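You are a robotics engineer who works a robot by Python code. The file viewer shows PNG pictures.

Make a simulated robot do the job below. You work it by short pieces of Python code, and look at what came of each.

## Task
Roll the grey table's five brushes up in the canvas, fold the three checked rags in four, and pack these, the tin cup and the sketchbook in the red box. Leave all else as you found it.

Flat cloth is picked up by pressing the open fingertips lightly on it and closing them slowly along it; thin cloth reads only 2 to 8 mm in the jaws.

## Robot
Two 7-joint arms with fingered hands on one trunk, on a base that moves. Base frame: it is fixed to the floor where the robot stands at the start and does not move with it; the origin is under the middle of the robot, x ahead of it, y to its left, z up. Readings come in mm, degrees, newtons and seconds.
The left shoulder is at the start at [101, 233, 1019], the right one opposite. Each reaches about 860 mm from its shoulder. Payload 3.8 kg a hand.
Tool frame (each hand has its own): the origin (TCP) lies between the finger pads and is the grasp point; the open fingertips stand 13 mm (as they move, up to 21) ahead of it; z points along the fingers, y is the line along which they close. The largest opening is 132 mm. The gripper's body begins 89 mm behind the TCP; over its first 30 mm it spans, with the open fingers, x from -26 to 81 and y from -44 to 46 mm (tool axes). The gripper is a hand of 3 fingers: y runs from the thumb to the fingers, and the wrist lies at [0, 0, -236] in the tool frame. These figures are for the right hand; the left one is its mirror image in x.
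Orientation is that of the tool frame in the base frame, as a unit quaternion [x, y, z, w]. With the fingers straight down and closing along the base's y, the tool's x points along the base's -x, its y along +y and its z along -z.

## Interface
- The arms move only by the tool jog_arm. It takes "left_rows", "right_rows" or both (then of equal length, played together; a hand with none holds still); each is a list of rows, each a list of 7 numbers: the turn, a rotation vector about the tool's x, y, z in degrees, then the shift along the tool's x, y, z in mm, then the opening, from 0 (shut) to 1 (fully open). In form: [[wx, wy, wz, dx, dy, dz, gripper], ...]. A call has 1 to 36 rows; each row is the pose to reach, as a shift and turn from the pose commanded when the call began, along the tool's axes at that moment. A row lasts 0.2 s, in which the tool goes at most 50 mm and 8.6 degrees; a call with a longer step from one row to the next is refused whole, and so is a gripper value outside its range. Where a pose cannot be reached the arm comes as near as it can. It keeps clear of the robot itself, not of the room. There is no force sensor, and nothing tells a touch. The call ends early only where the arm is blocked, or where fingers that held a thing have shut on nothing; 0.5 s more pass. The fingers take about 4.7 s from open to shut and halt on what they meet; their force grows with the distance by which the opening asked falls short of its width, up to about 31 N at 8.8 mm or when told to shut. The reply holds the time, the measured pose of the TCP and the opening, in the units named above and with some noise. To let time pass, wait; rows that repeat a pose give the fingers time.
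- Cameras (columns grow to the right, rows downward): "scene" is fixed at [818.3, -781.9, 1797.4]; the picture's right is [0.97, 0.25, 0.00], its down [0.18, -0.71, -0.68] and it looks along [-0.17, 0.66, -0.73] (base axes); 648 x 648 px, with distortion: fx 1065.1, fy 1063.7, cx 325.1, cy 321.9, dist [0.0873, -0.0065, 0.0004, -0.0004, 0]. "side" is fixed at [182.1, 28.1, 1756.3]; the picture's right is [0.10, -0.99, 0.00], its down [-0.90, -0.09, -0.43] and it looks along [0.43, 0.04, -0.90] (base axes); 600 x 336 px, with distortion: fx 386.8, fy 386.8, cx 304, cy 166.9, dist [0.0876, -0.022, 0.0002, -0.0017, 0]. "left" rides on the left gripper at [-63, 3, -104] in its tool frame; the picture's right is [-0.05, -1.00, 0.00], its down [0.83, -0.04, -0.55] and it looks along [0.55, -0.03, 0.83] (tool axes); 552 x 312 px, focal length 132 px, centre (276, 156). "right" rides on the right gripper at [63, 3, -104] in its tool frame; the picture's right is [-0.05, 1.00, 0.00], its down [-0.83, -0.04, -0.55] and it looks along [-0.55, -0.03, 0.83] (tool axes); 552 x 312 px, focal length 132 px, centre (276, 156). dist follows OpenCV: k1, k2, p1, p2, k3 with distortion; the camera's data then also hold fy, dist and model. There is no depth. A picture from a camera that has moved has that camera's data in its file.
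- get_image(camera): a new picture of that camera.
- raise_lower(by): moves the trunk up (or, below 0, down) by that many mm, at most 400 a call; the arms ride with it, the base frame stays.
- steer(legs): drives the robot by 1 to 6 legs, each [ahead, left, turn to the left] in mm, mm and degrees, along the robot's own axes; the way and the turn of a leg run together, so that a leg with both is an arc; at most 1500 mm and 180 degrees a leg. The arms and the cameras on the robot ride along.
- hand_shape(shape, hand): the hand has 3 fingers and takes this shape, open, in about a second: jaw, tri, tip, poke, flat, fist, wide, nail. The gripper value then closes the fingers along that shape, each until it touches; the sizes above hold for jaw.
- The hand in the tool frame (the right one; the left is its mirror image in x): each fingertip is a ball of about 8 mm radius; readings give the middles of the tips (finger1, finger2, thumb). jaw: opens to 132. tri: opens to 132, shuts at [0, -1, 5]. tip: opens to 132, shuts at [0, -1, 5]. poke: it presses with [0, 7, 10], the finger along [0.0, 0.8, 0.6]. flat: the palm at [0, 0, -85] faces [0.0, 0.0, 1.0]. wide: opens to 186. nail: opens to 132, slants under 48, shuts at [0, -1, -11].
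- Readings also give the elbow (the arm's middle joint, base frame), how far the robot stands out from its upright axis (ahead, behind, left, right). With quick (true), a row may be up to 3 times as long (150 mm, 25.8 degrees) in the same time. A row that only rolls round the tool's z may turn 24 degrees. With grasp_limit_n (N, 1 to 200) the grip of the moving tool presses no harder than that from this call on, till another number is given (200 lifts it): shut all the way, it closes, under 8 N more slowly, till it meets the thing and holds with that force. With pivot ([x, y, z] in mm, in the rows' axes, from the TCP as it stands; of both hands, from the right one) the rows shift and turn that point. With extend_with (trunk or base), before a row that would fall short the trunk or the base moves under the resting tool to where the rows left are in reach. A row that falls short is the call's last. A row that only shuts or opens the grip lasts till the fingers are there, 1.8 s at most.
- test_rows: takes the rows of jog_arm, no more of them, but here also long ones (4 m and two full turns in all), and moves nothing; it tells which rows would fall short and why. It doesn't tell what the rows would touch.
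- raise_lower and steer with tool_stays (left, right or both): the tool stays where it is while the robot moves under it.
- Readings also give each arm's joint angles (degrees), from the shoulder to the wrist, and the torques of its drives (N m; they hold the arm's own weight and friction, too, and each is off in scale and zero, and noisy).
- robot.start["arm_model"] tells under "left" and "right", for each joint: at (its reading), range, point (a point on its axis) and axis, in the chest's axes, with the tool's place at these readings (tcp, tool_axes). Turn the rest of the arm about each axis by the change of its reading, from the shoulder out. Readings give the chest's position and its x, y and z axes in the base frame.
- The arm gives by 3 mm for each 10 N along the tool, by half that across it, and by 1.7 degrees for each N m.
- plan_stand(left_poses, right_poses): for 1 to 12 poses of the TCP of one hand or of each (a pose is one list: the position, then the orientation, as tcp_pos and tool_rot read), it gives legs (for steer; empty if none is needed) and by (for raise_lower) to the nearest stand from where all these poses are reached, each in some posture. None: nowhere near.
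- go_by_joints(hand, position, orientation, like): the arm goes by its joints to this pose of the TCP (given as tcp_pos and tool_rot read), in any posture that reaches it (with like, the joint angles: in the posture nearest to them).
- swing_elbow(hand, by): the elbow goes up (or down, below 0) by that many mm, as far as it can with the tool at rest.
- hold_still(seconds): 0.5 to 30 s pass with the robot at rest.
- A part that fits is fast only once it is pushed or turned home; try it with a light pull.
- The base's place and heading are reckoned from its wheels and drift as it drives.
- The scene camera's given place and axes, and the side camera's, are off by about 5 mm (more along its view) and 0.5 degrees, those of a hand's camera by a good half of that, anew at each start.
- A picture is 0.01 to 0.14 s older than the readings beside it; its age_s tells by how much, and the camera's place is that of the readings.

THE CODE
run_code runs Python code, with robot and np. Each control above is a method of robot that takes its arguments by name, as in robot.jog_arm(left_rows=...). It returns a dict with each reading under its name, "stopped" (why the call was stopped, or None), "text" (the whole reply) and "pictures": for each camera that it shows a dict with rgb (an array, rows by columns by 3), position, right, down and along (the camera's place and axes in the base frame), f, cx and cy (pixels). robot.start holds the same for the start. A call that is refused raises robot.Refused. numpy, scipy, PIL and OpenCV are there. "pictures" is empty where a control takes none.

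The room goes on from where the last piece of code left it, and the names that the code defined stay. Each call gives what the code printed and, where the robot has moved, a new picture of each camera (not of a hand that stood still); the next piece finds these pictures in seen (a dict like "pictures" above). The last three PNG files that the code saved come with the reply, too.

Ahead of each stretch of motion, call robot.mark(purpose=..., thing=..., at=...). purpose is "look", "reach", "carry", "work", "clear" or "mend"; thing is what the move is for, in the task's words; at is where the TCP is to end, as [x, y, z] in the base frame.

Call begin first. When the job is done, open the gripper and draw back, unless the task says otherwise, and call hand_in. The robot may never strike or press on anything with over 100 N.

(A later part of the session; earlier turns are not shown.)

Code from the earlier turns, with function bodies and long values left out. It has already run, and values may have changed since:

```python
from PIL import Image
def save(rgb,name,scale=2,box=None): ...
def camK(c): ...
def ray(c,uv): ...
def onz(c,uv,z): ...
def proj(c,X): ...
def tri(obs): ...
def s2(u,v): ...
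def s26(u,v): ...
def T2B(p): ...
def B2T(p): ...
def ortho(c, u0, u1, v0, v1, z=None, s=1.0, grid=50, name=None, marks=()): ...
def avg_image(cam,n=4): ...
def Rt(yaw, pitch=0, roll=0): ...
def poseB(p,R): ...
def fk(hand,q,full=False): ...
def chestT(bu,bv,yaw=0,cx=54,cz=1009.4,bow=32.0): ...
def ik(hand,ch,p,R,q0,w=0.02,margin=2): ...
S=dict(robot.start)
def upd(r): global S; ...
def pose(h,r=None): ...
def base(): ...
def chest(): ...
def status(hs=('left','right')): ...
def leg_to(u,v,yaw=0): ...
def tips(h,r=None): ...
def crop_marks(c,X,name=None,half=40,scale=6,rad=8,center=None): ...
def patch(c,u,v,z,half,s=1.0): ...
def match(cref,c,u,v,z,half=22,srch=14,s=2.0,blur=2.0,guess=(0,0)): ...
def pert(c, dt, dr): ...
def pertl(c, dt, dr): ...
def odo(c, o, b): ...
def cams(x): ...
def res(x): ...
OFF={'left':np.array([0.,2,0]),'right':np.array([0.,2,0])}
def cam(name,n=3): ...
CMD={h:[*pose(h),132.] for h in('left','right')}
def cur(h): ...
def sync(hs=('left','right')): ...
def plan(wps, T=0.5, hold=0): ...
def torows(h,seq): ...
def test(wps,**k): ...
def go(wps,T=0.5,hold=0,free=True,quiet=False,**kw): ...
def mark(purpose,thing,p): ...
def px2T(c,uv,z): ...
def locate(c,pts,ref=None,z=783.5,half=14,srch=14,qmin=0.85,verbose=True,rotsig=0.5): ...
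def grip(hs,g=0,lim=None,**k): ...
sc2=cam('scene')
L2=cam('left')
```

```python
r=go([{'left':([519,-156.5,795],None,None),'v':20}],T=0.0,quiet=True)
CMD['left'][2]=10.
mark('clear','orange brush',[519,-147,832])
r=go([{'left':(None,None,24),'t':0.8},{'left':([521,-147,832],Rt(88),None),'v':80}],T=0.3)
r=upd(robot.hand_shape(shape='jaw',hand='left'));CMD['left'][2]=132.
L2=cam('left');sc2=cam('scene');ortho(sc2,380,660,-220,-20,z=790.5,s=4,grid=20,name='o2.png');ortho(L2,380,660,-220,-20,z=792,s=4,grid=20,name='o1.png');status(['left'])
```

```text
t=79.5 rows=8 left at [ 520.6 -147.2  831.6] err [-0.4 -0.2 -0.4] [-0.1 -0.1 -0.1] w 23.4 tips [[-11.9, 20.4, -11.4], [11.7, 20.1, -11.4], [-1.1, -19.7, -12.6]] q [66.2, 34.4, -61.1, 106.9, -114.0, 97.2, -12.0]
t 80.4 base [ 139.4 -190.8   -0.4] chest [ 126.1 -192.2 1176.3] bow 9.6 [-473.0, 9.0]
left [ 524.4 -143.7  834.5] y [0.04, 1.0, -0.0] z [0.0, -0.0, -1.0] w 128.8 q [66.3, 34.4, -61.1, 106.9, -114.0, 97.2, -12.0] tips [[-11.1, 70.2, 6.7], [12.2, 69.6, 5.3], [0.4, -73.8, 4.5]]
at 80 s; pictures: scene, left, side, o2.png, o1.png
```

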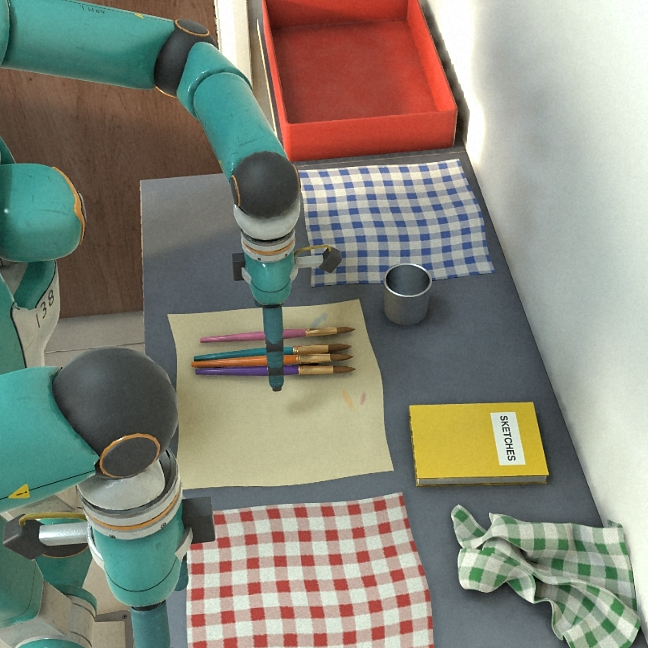

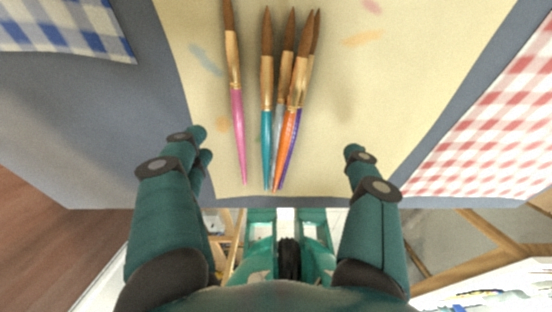

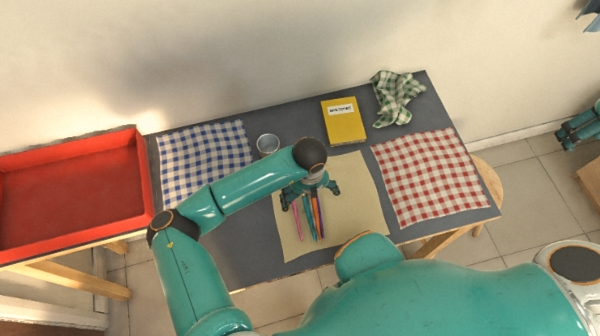

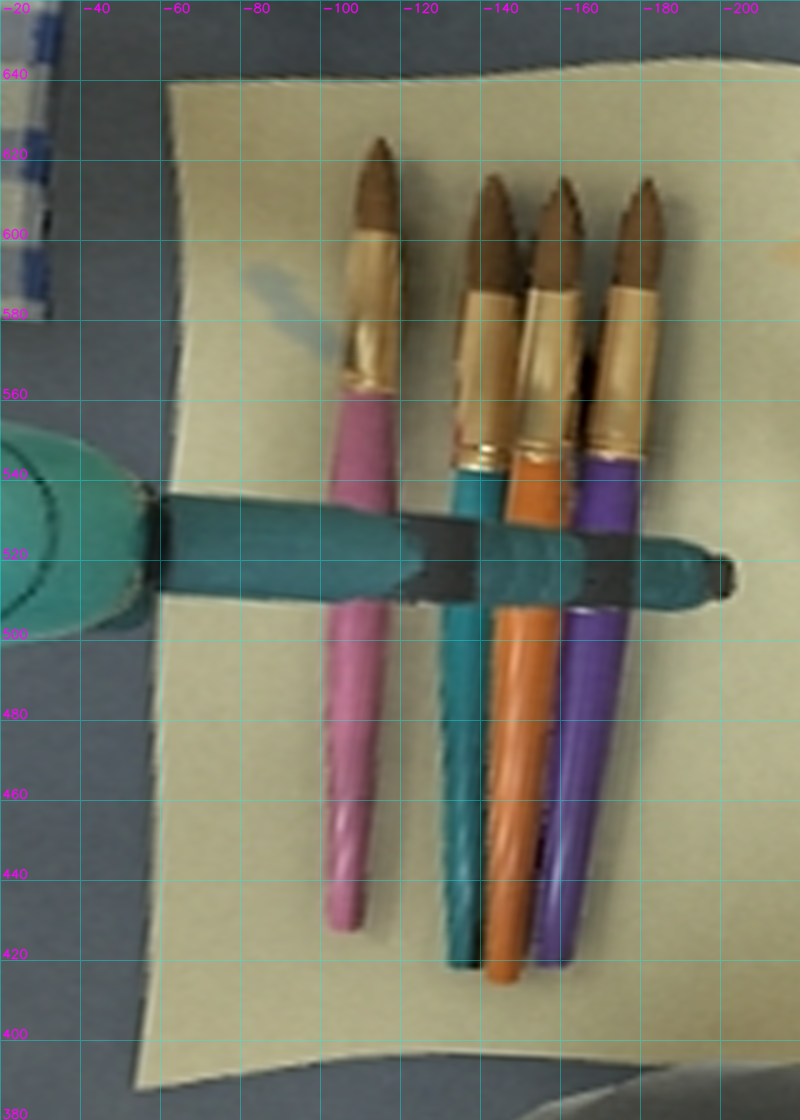

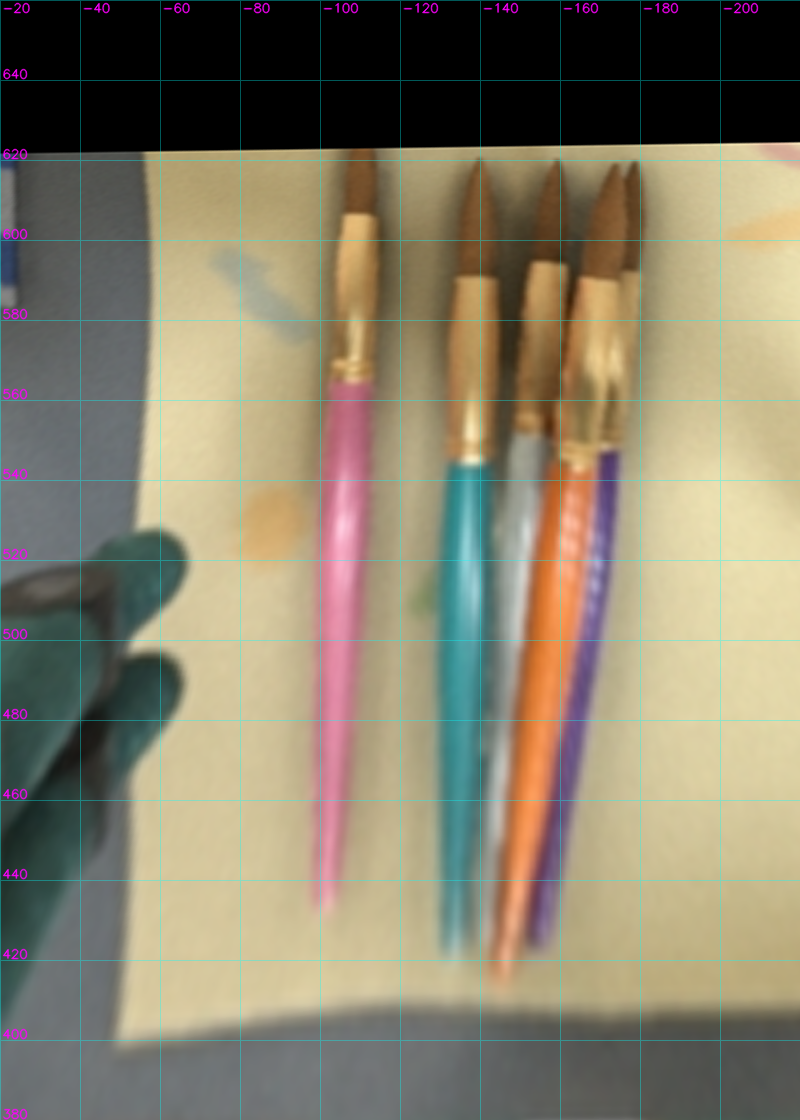

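```python
sync();OFF['right']=np.array([1.,2.,0.])
w1=[{'left':([522,-139,815],None,100),'right':([410,-560,1040],None,40)},{'left':([522,-137,798],None,90),'right':([420,-500,1000],None,30),'t':.6},
    {'left':([522,-148.5,798],None,61),'right':([438,-380,930],Rt(88.2),29),'t':1.3}]
w2=[{'left':([522,-146,803],None,68),'t':.3},{'left':([525,-144,835],None,62),'right':([438,-340,900],None,None),'t':.5},{'left':([598,-84,835],Rt(88.2),40),'right':([436,-220,860],None,None)},{'left':([598,-84,815],None,29),'right':([438,-79,835],None,None)},{'right':([438,-79,815],None,None),'v':80}]
rr=test(w1+w2)
if 'every row' in rr['text']:
    mark('work','brushes',[522,-148.5,798]);r=go(w1,T=0.3,quiet=True,grasp_limit_n=5);print(pose('left')[0]-CMD['left'][0],S['left_grip_width'])
    mark('reach','canvas',[598,-84,815]);r=go(w2,T=0.4)
    L2=cam('left');R2=cam('right');sc2=cam('scene')
    ortho(L2,480,660,-220,20,z=787,s=4,grid=20,name='o1.png',marks=[[598,-84]]);ortho(R2,360,560,-220,20,z=783,s=4,grid=20,name='o2.png',marks=[[438,-79]])
```

```text
30 rows: every row is in reach
left fingertips at the last pose, as now bent (base frame): [[575.0, 221.0, 812.0], [552.0, 212.0, 812.0], [614.0, 81.0, 813.0]]
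right fingertips at the last pose, as now bent (base frame): [[413.0, 118.0, 809.0], [435.0, 127.0, 809.0], [447.0, 61.0, 810.0]]
[-0.2  0.2 -0.1] 60.2
t=87.8 rows=15 left at [597.9 -83.9 815. ] err [-0.1  0.1  0. ] [0.  0.1 0.1] w 29.6 tips [[-11.6, 22.8, 5.0], [11.7, 22.5, 5.6], [0.4, -23.5, 4.0]] q [65.9, 39.7, -58.9, 93.5, -112.4, 91.6, -29.0]
t=87.8 rows=15 right at [437.  -79.  815.3] err [-1.   0.   0.3] [ 0.1  0.2 -0. ] w 31.4 tips [[12.6, 22.9, 5.3], [-12.2, 22.8, 4.3], [-0.1, -23.8, 4.3]] q [76.4, 7.6, -74.1, 93.9, 65.1, -93.1, 9.9]
at 88 s; pictures: scene, right, left, side, o1.png, o2.png
```

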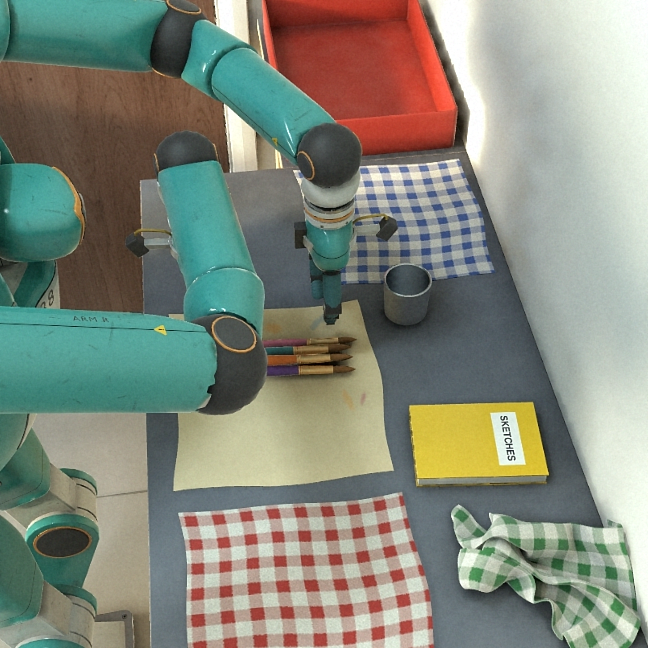

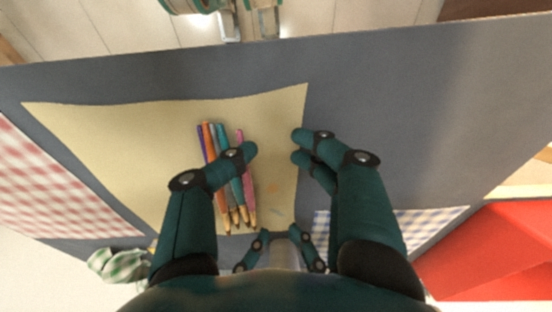

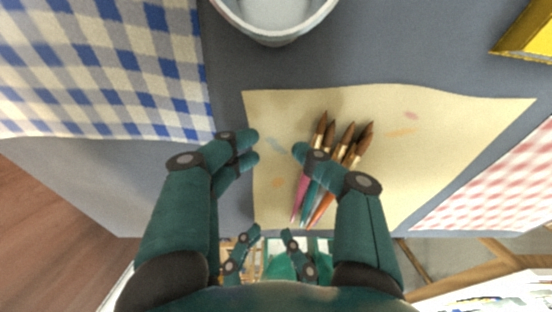

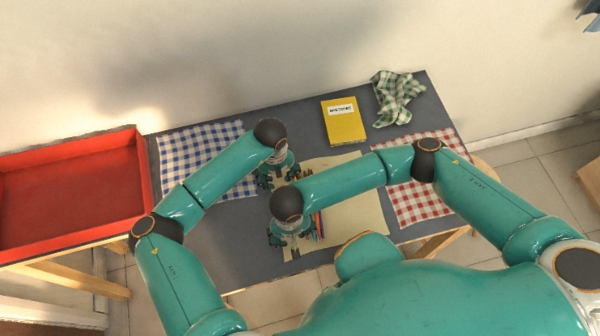

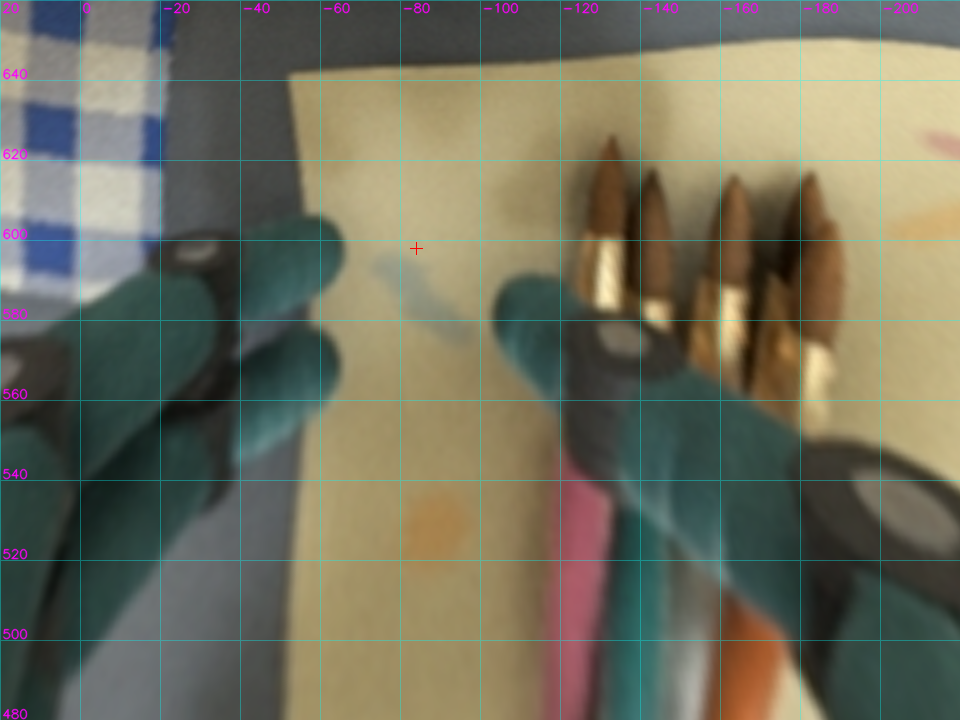

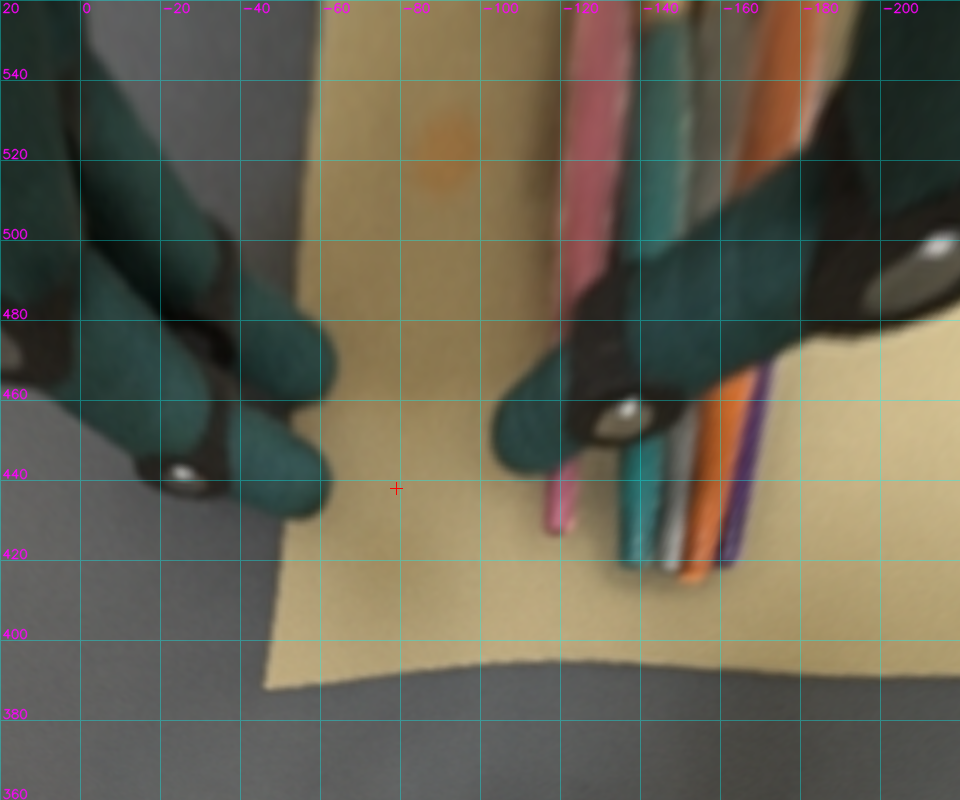

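```python
mark('reach','canvas',[598,-83,793])
tq={h:np.array(S[h+'_joint torques']) for h in('left','right')}
r=go([{'left':([598,-83,800],None,None),'right':([438,-76,800],None,None),'v':60},{'left':([598,-83,792.5],None,None),'right':([438,-76,792.5],None,None),'v':25}],T=0.3,free=False,grasp_limit_n=200)
for h in tq: print(h,np.array(S[h+'_joint torques'])-tq[h])
```

```text
t=89.1 rows=4 left at [598.  -82.7 795.9] err [0.  0.3 3.4] [ 0.3 -0.1  0.1] w 30.0 tips [[-12.8, 22.0, 5.3], [11.7, 22.5, 5.6], [0.4, -23.5, 4.0]] q [64.7, 38.8, -60.1, 91.6, -114.1, 89.6, -29.8]
t=89.1 rows=4 right at [437.4 -74.8 795.1] err [-0.6  1.2  2.6] [ 0.4 -0.  -0. ] w 30.0 tips [[12.9, 21.6, 5.3], [-11.7, 21.2, 4.9], [0.6, -22.4, 4.7]] q [74.9, 6.6, -75.7, 91.4, 63.2, -90.7, 8.6]
left [-2.8 -1.6 -2.7 -0.8  0.3 -0.5  0. ]
right [-2.3 -0.1 -2.4 -0.7  0.4 -0.2 -0. ]
at 89 s; pictures: scene, right, left, side
```

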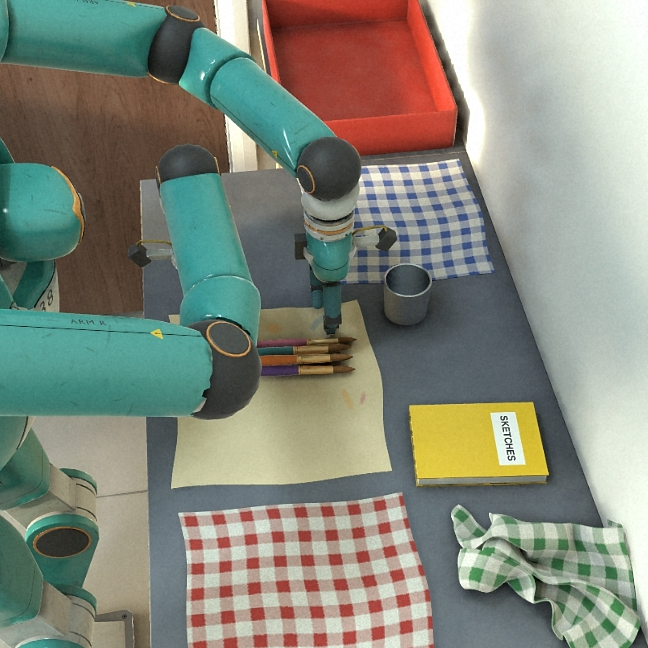

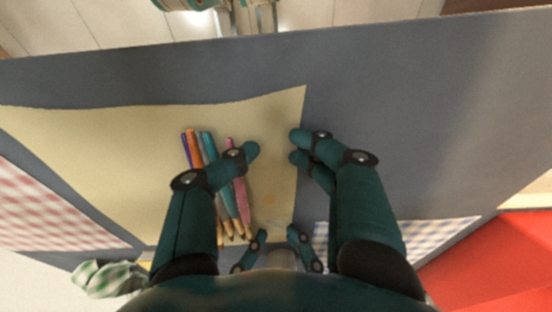

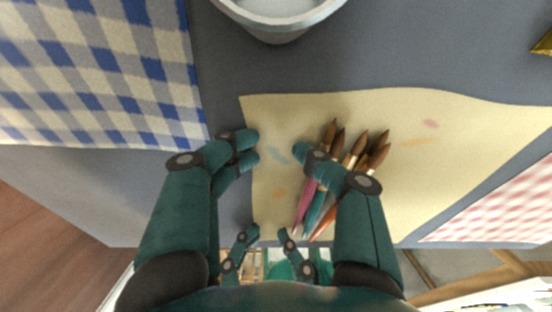

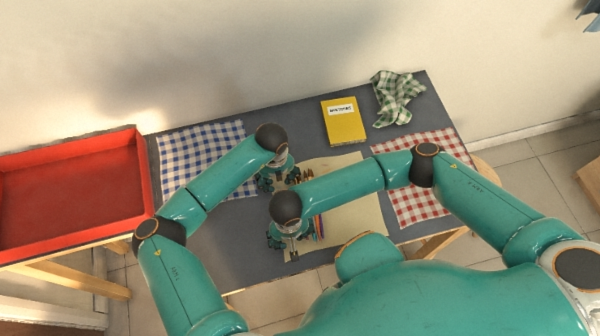

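```python
mark('reach','canvas',[598,-95,794])
r=go([{'left':([598,-95,794],None,4),'right':([438,-88,793.3],None,4),'t':1.8},{'left':(None,None,0),'right':(None,None,0),'t':.3}],T=0.2,hold=2,free=False)
L2=cam('left');R2=cam('right')
save(L2['rgb'],'l.png',4,(146,60,426,280));save(R2['rgb'],'r.png',4,(146,60,426,280));save(cam('scene')['rgb'],'s.png',4,(150,260,420,500))
```

```text
t=97.9 rows=14 left at [597.9 -95.4 794.4] err [-0.1 -0.4  0.4] [0.  0.1 0.1] w 0.0 tips [[-11.4, -7.6, -0.1], [12.1, -6.6, 0.6], [-0.1, 1.0, -3.9]] q [65.3, 37.2, -60.5, 90.8, -114.2, 89.6, -29.1]
t=97.9 rows=14 right at [437.5 -88.  793.2] err [-0.5 -0.  -0.1] [ 0.2  0.  -0. ] w 0.0 tips [[12.0, -7.5, -0.1], [-10.9, -8.0, -0.4], [0.0, 1.2, -4.4]] q [74.3, 8.7, -76.0, 93.8, 63.1, -91.1, 9.0]
at 98 s; pictures: scene, right, left, side, l.png, r.png, s.png
```

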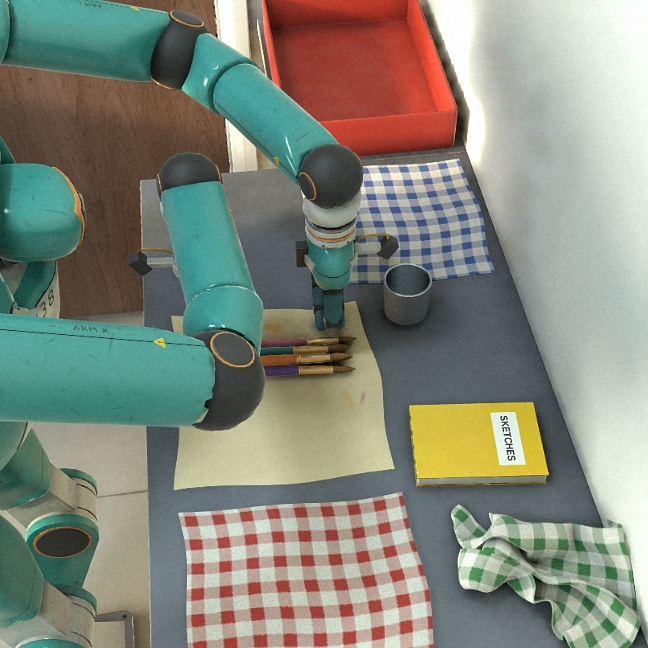

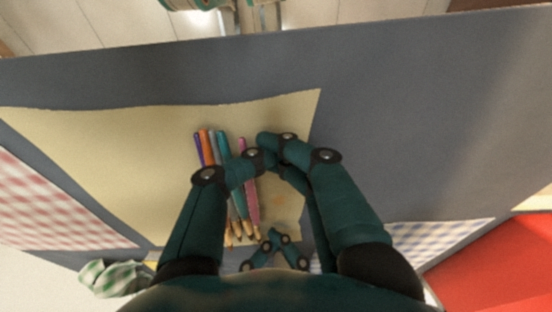

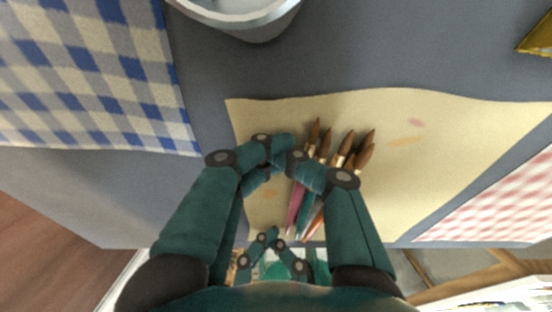

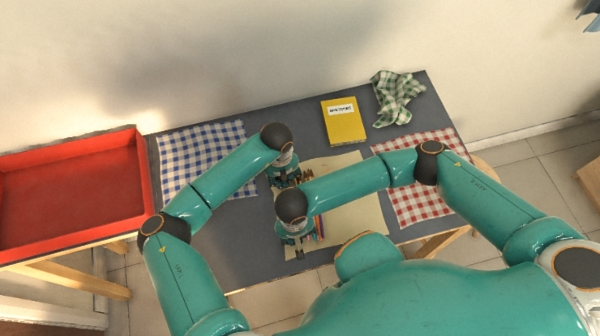

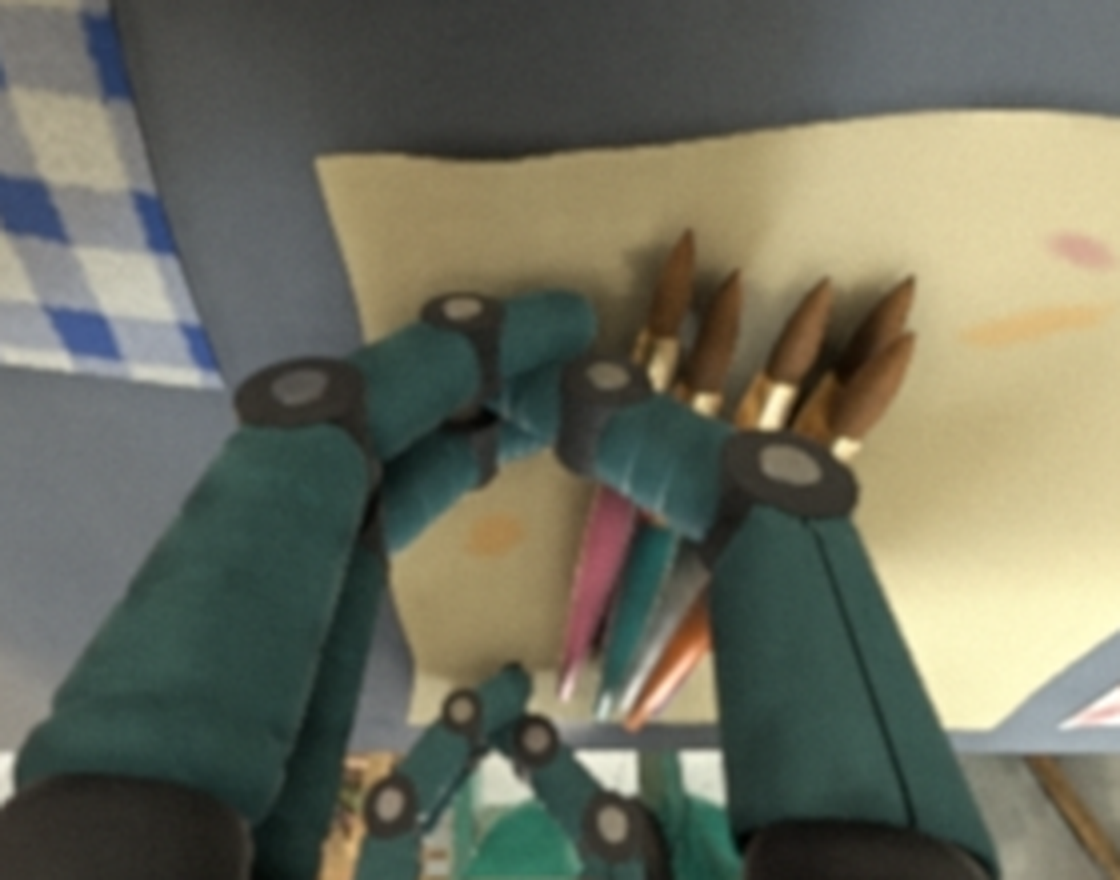

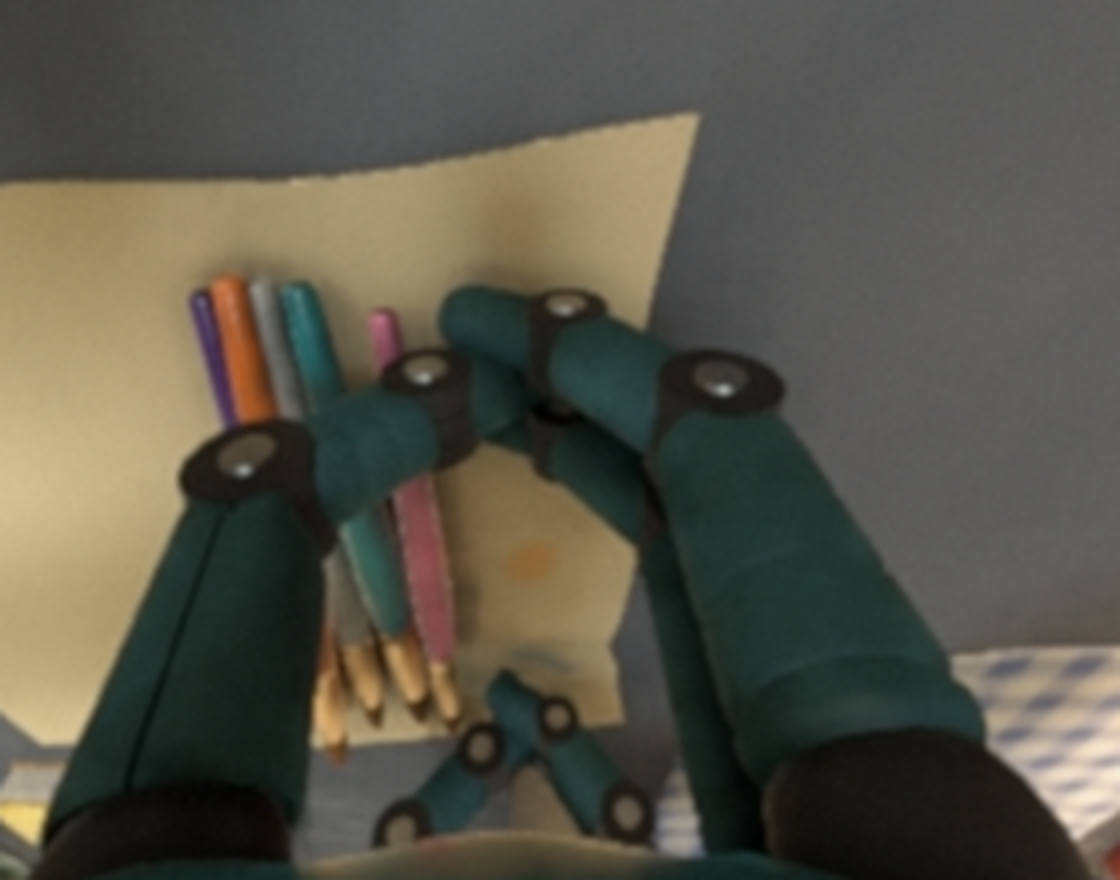

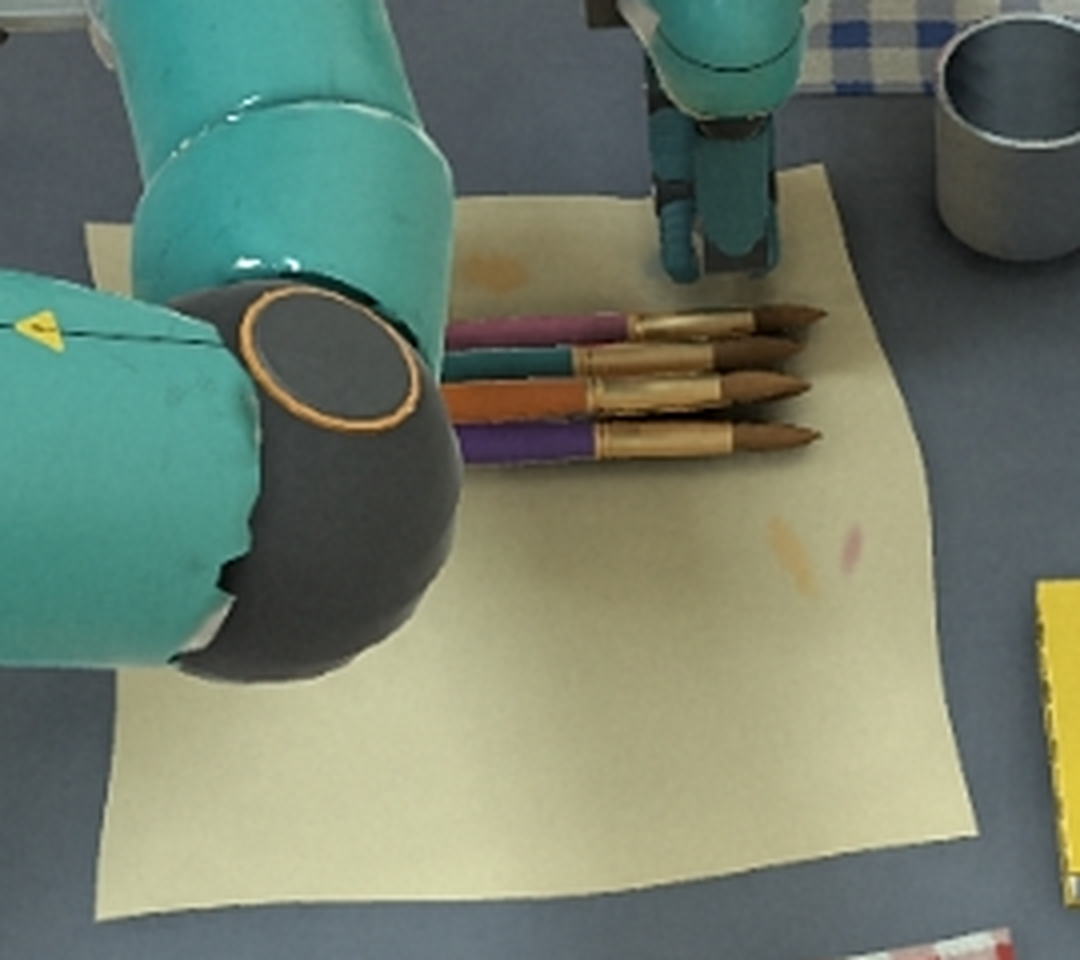

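```python
mark('mend','canvas',[598,-78,793])
r=go([{'left':([598,-90,801],None,12),'right':([438,-83,801],None,12),'t':.4},{'left':([598,-78,801],None,40),'right':([438,-71,801],None,40),'t':1.1},
      {'left':([598,-78,793],None,40),'right':([438,-71,792.3],None,40),'t':.4}],T=0.2,free=False)
r=go([{'left':([598,-89,793],None,18),'right':([438,-82,792.3],None,18),'t':1.2}],T=0.0,free=False)
def looks(box=(146,60,426,280),s=4):
    global L2,R2,sc2
    L2=cam('left');R2=cam('right');sc2=cam('scene')
    save(L2['rgb'],'l.png',s,box);save(R2['rgb'],'r.png',s,box)
looks()
```

```text
t=100.6 rows=11 left at [598.3 -77.5 795.9] err [0.3 0.5 2.9] [ 0.3 -0.1  0.1] w 41.0 tips [[-11.7, 28.9, 4.8], [12.1, 27.7, 5.2], [0.0, -29.6, 3.0]] q [64.6, 39.7, -60.1, 92.0, -113.7, 89.4, -30.2]
t=100.6 rows=11 right at [437.4 -69.8 794.6] err [-0.6  1.2  2.3] [ 0.5 -0.1 -0.1] w 41.4 tips [[12.8, 28.2, 5.9], [-11.7, 27.1, 5.2], [0.6, -29.8, 4.3]] q [75.0, 5.8, -75.6, 90.5, 63.0, -90.7, 8.5]
t=102.2 rows=6 left at [598.1 -89.6 794.1] err [ 0.1 -0.6  1.1] [0.  0.1 0.1] w 16.1 tips [[-12.4, 12.8, 3.2], [12.2, 12.0, 3.6], [0.4, -11.6, 1.7]] q [65.1, 38.1, -60.5, 91.1, -114.0, 89.3, -29.5]
t=102.2 rows=6 right at [437.4 -80.8 795.2] err [-0.6  1.2  2.9] [ 0.4 -0.  -0.1] w 17.9 tips [[11.8, 18.3, 5.4], [-12.3, 16.8, 4.7], [-0.6, -18.3, 3.9]] q [74.6, 7.6, -75.6, 92.8, 63.1, -91.0, 8.9]
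at 103 s; pictures: scene, right, left, side, l.png, r.png
```

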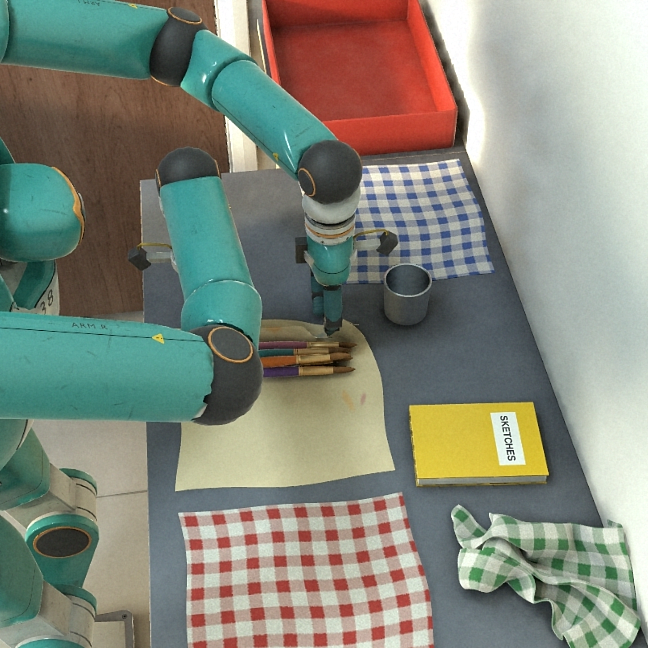

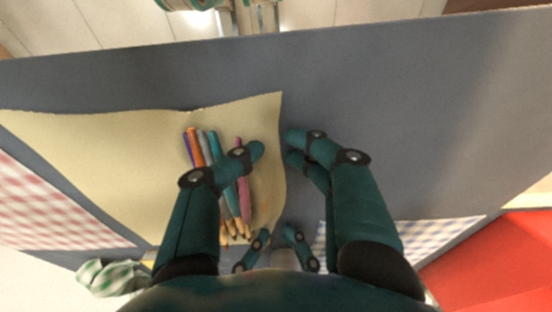

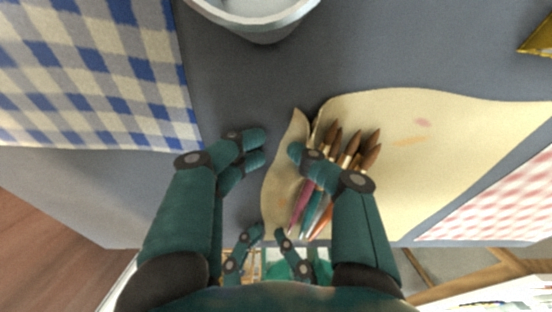

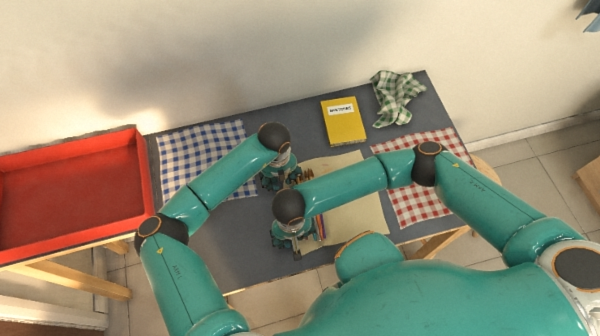

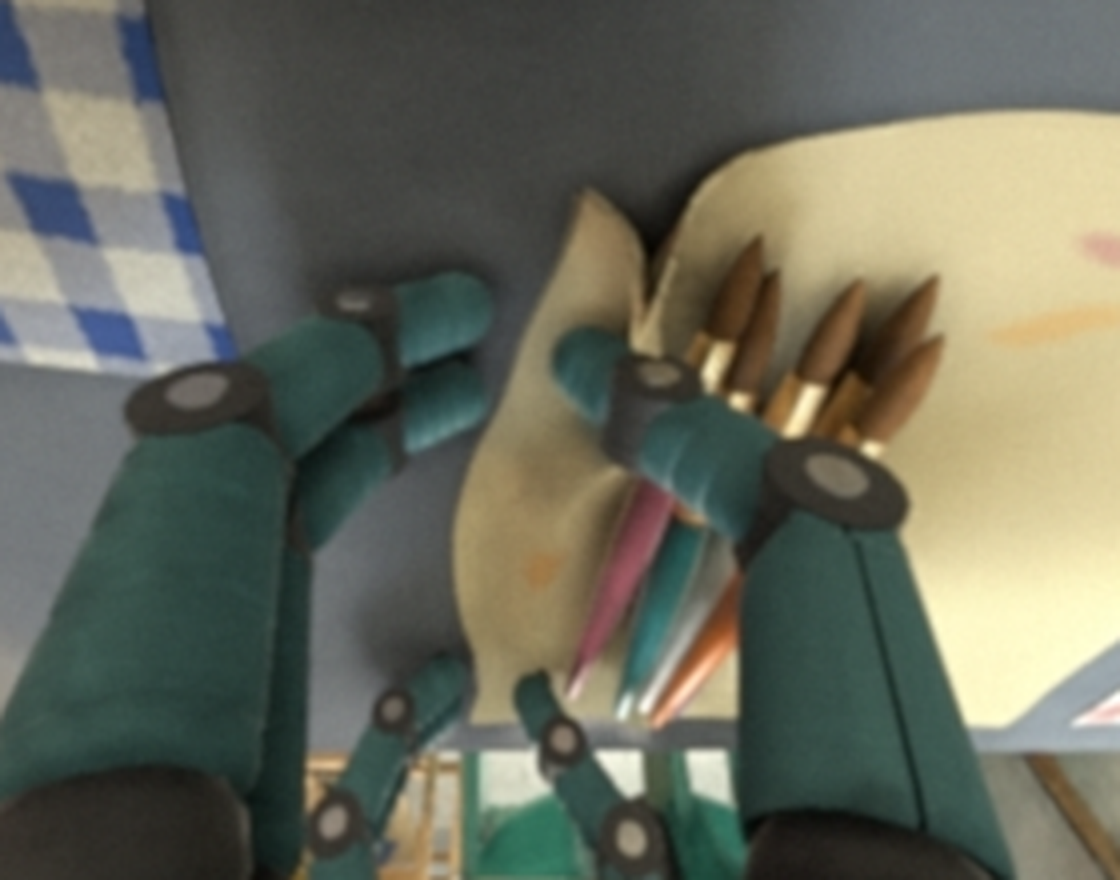

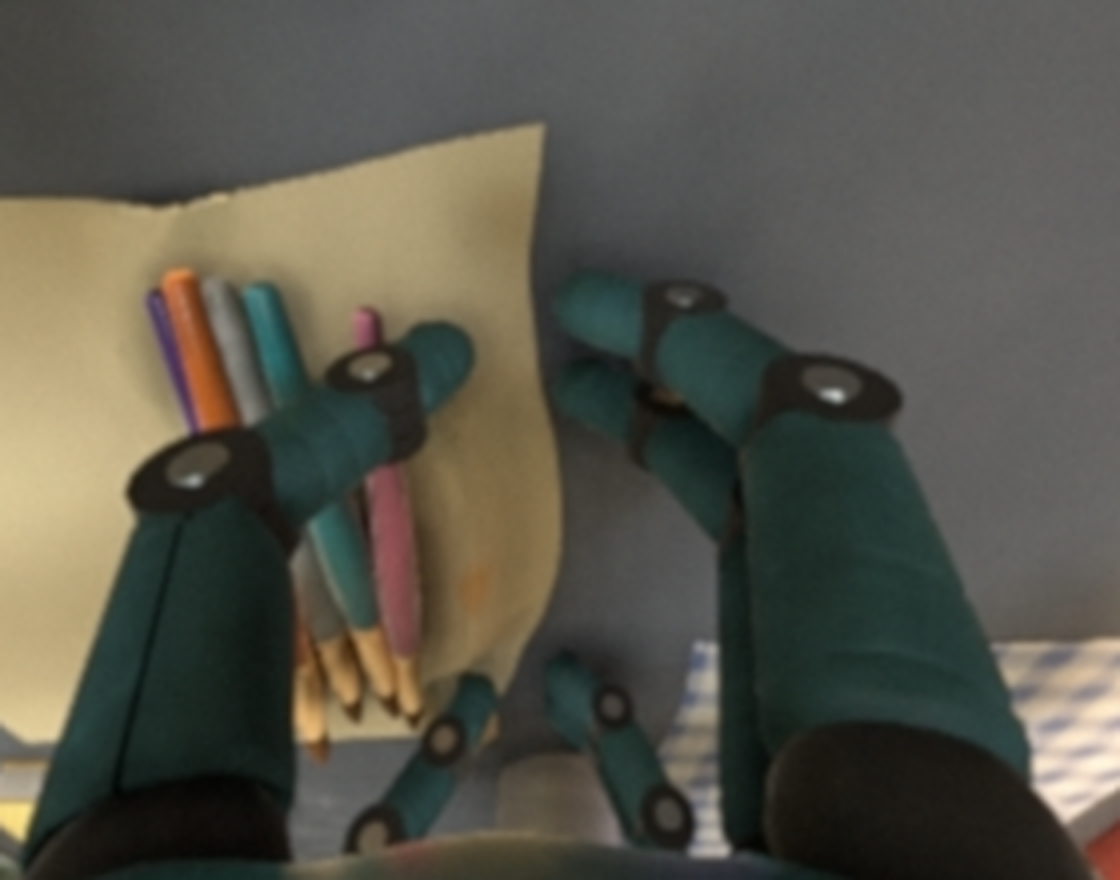

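```python
L2=cam('left',8);R2=cam('right',8);sc2=cam('scene',6)
save(sc2['rgb'],'s.png',8,(250,280,410,400))
a=Image.fromarray(L2['rgb']).crop((226,195,326,275)).resize((800,640),Image.LANCZOS);b=Image.fromarray(R2['rgb']).crop((216,195,316,275)).resize((800,640),Image.LANCZOS)
Image.fromarray(np.hstack([a,b])).save('m.png')
a=ortho(L2,480,680,-200,-20,z=787,s=4,grid=20);b=ortho(R2,360,560,-200,-20,z=783,s=4,grid=20);Image.fromarray(np.hstack([a,b])).save('o1.png')
```

```text
at 103 s; pictures: s.png, m.png, o1.png
```

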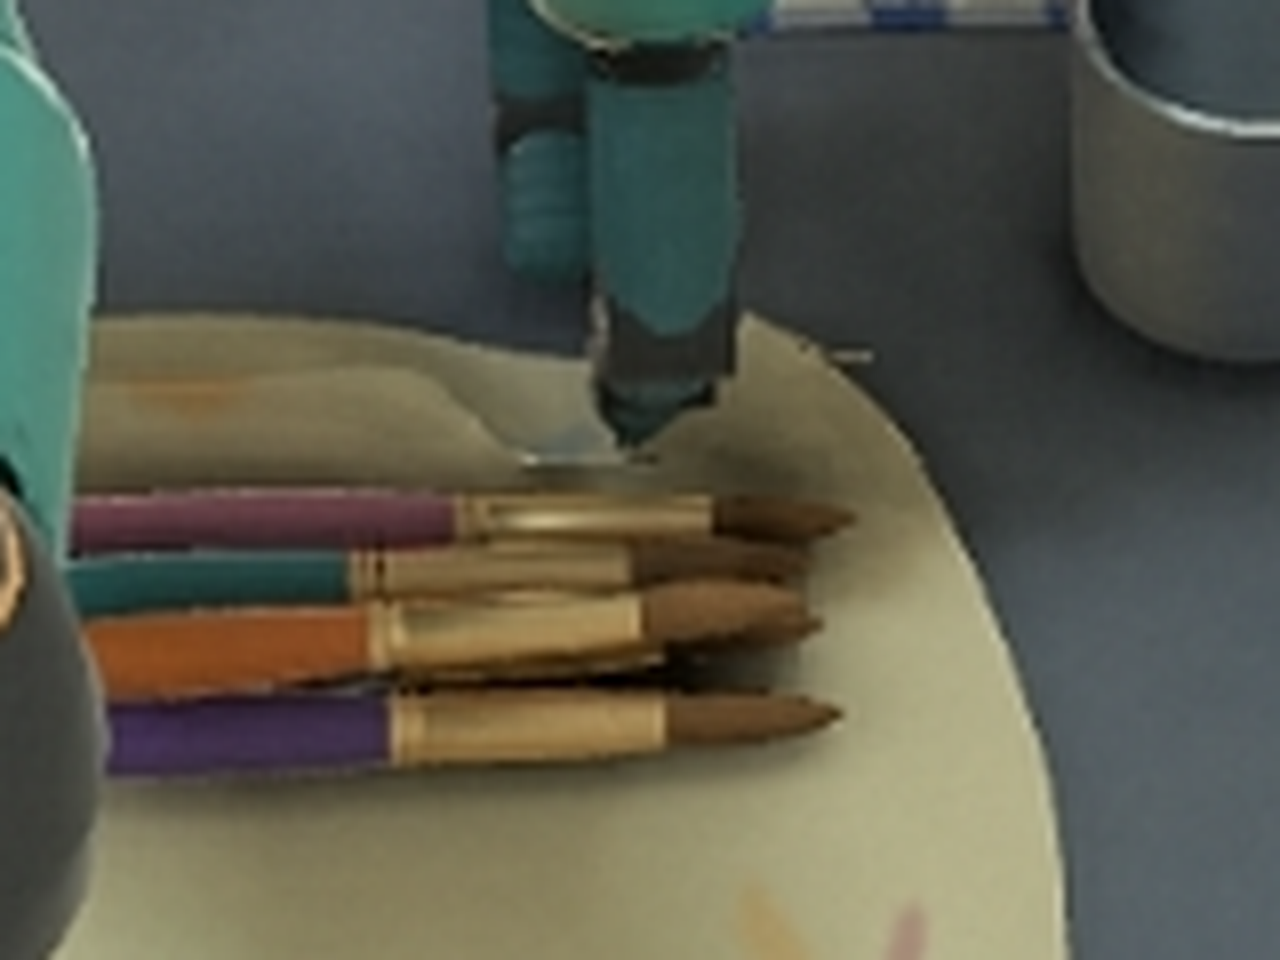

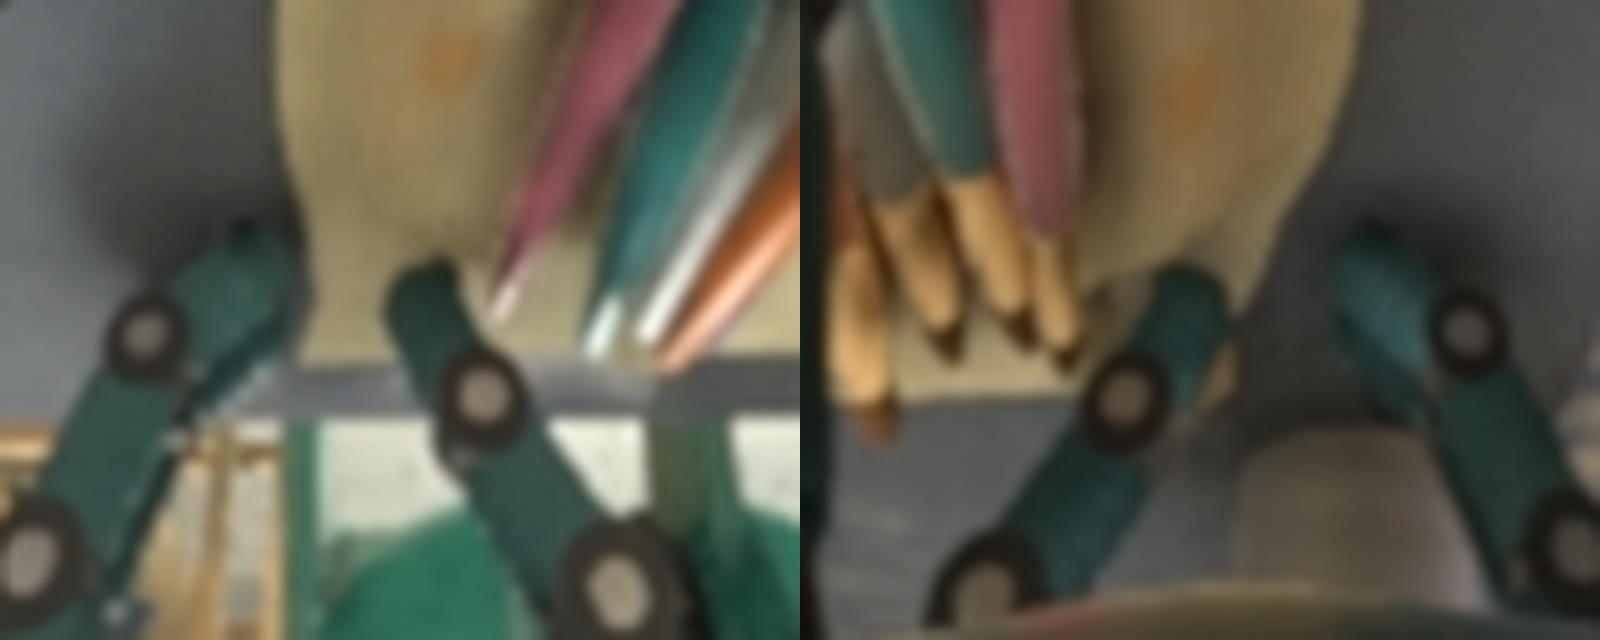

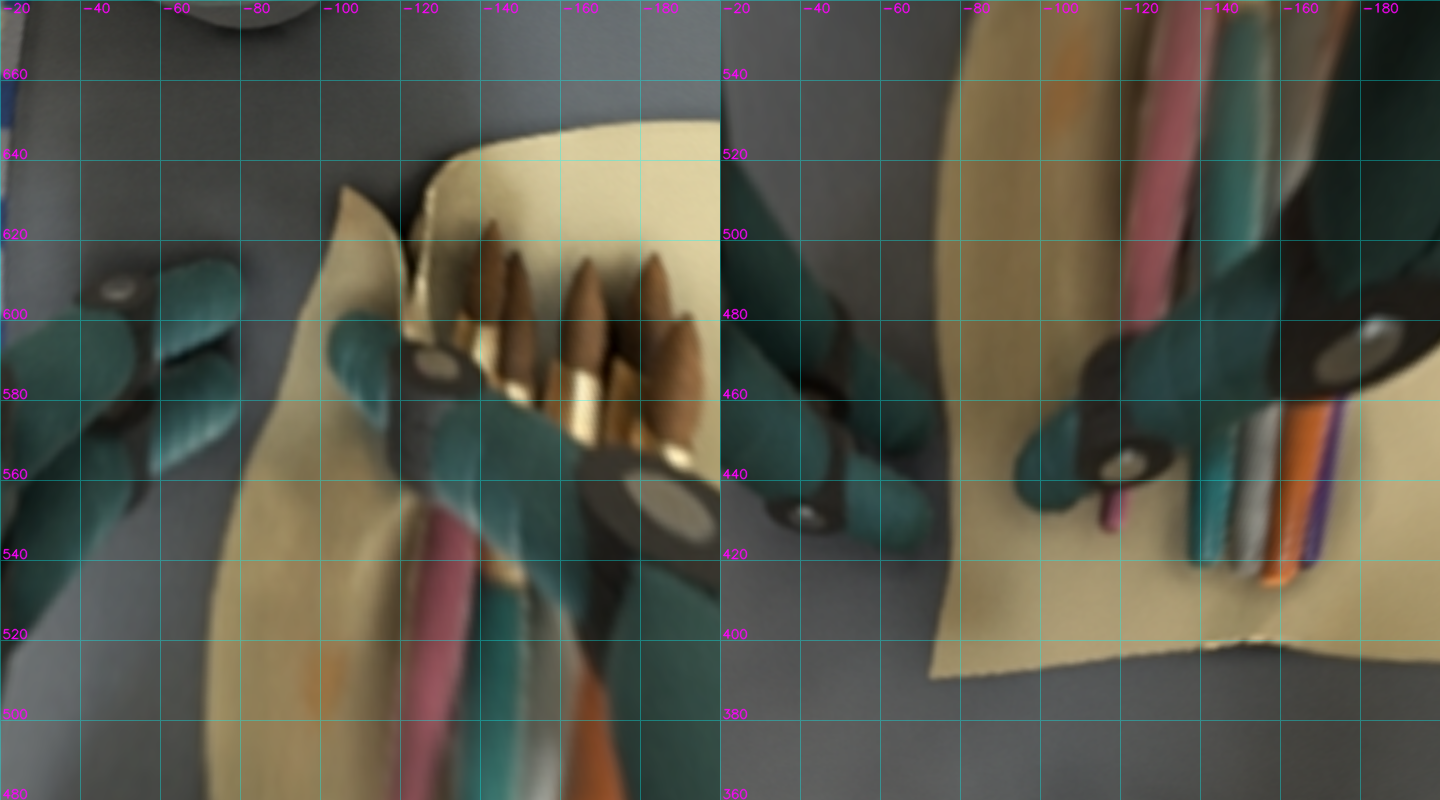

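```python
mark('reach','canvas',[598,-94,793])
r=go([{'left':([598,-94,792.5],Rt(88.2,0,-4),0),'right':([438,-88,792.3],Rt(88.2,0,-4),0),'t':.8,'gv':100}],T=0.0,hold=1,free=False,grasp_limit_n=10)
looks()
```

```text
t=104.5 rows=5 left at [598.1 -94.1 793.9] err [ 0.1 -0.1  1.4] [ 0.1  0.2 -0. ] w 3.2 tips [[-12.4, 4.8, 3.3], [12.3, 4.9, 2.1], [-0.3, -3.7, 1.0]] q [67.2, 35.4, -62.6, 89.1, -115.2, 92.3, -27.8]
t=104.5 rows=5 right at [437.2 -87.8 793.6] err [-0.8  0.2  1.3] [ 0.  -0.3  0.3] w 5.3 tips [[12.2, 9.0, 3.9], [-12.0, 6.7, 3.4], [-0.3, -5.9, 1.9]] q [72.6, 11.1, -75.3, 97.3, 61.3, -88.3, 8.7]
at 105 s; pictures: scene, right, left, side, l.png, r.png
```

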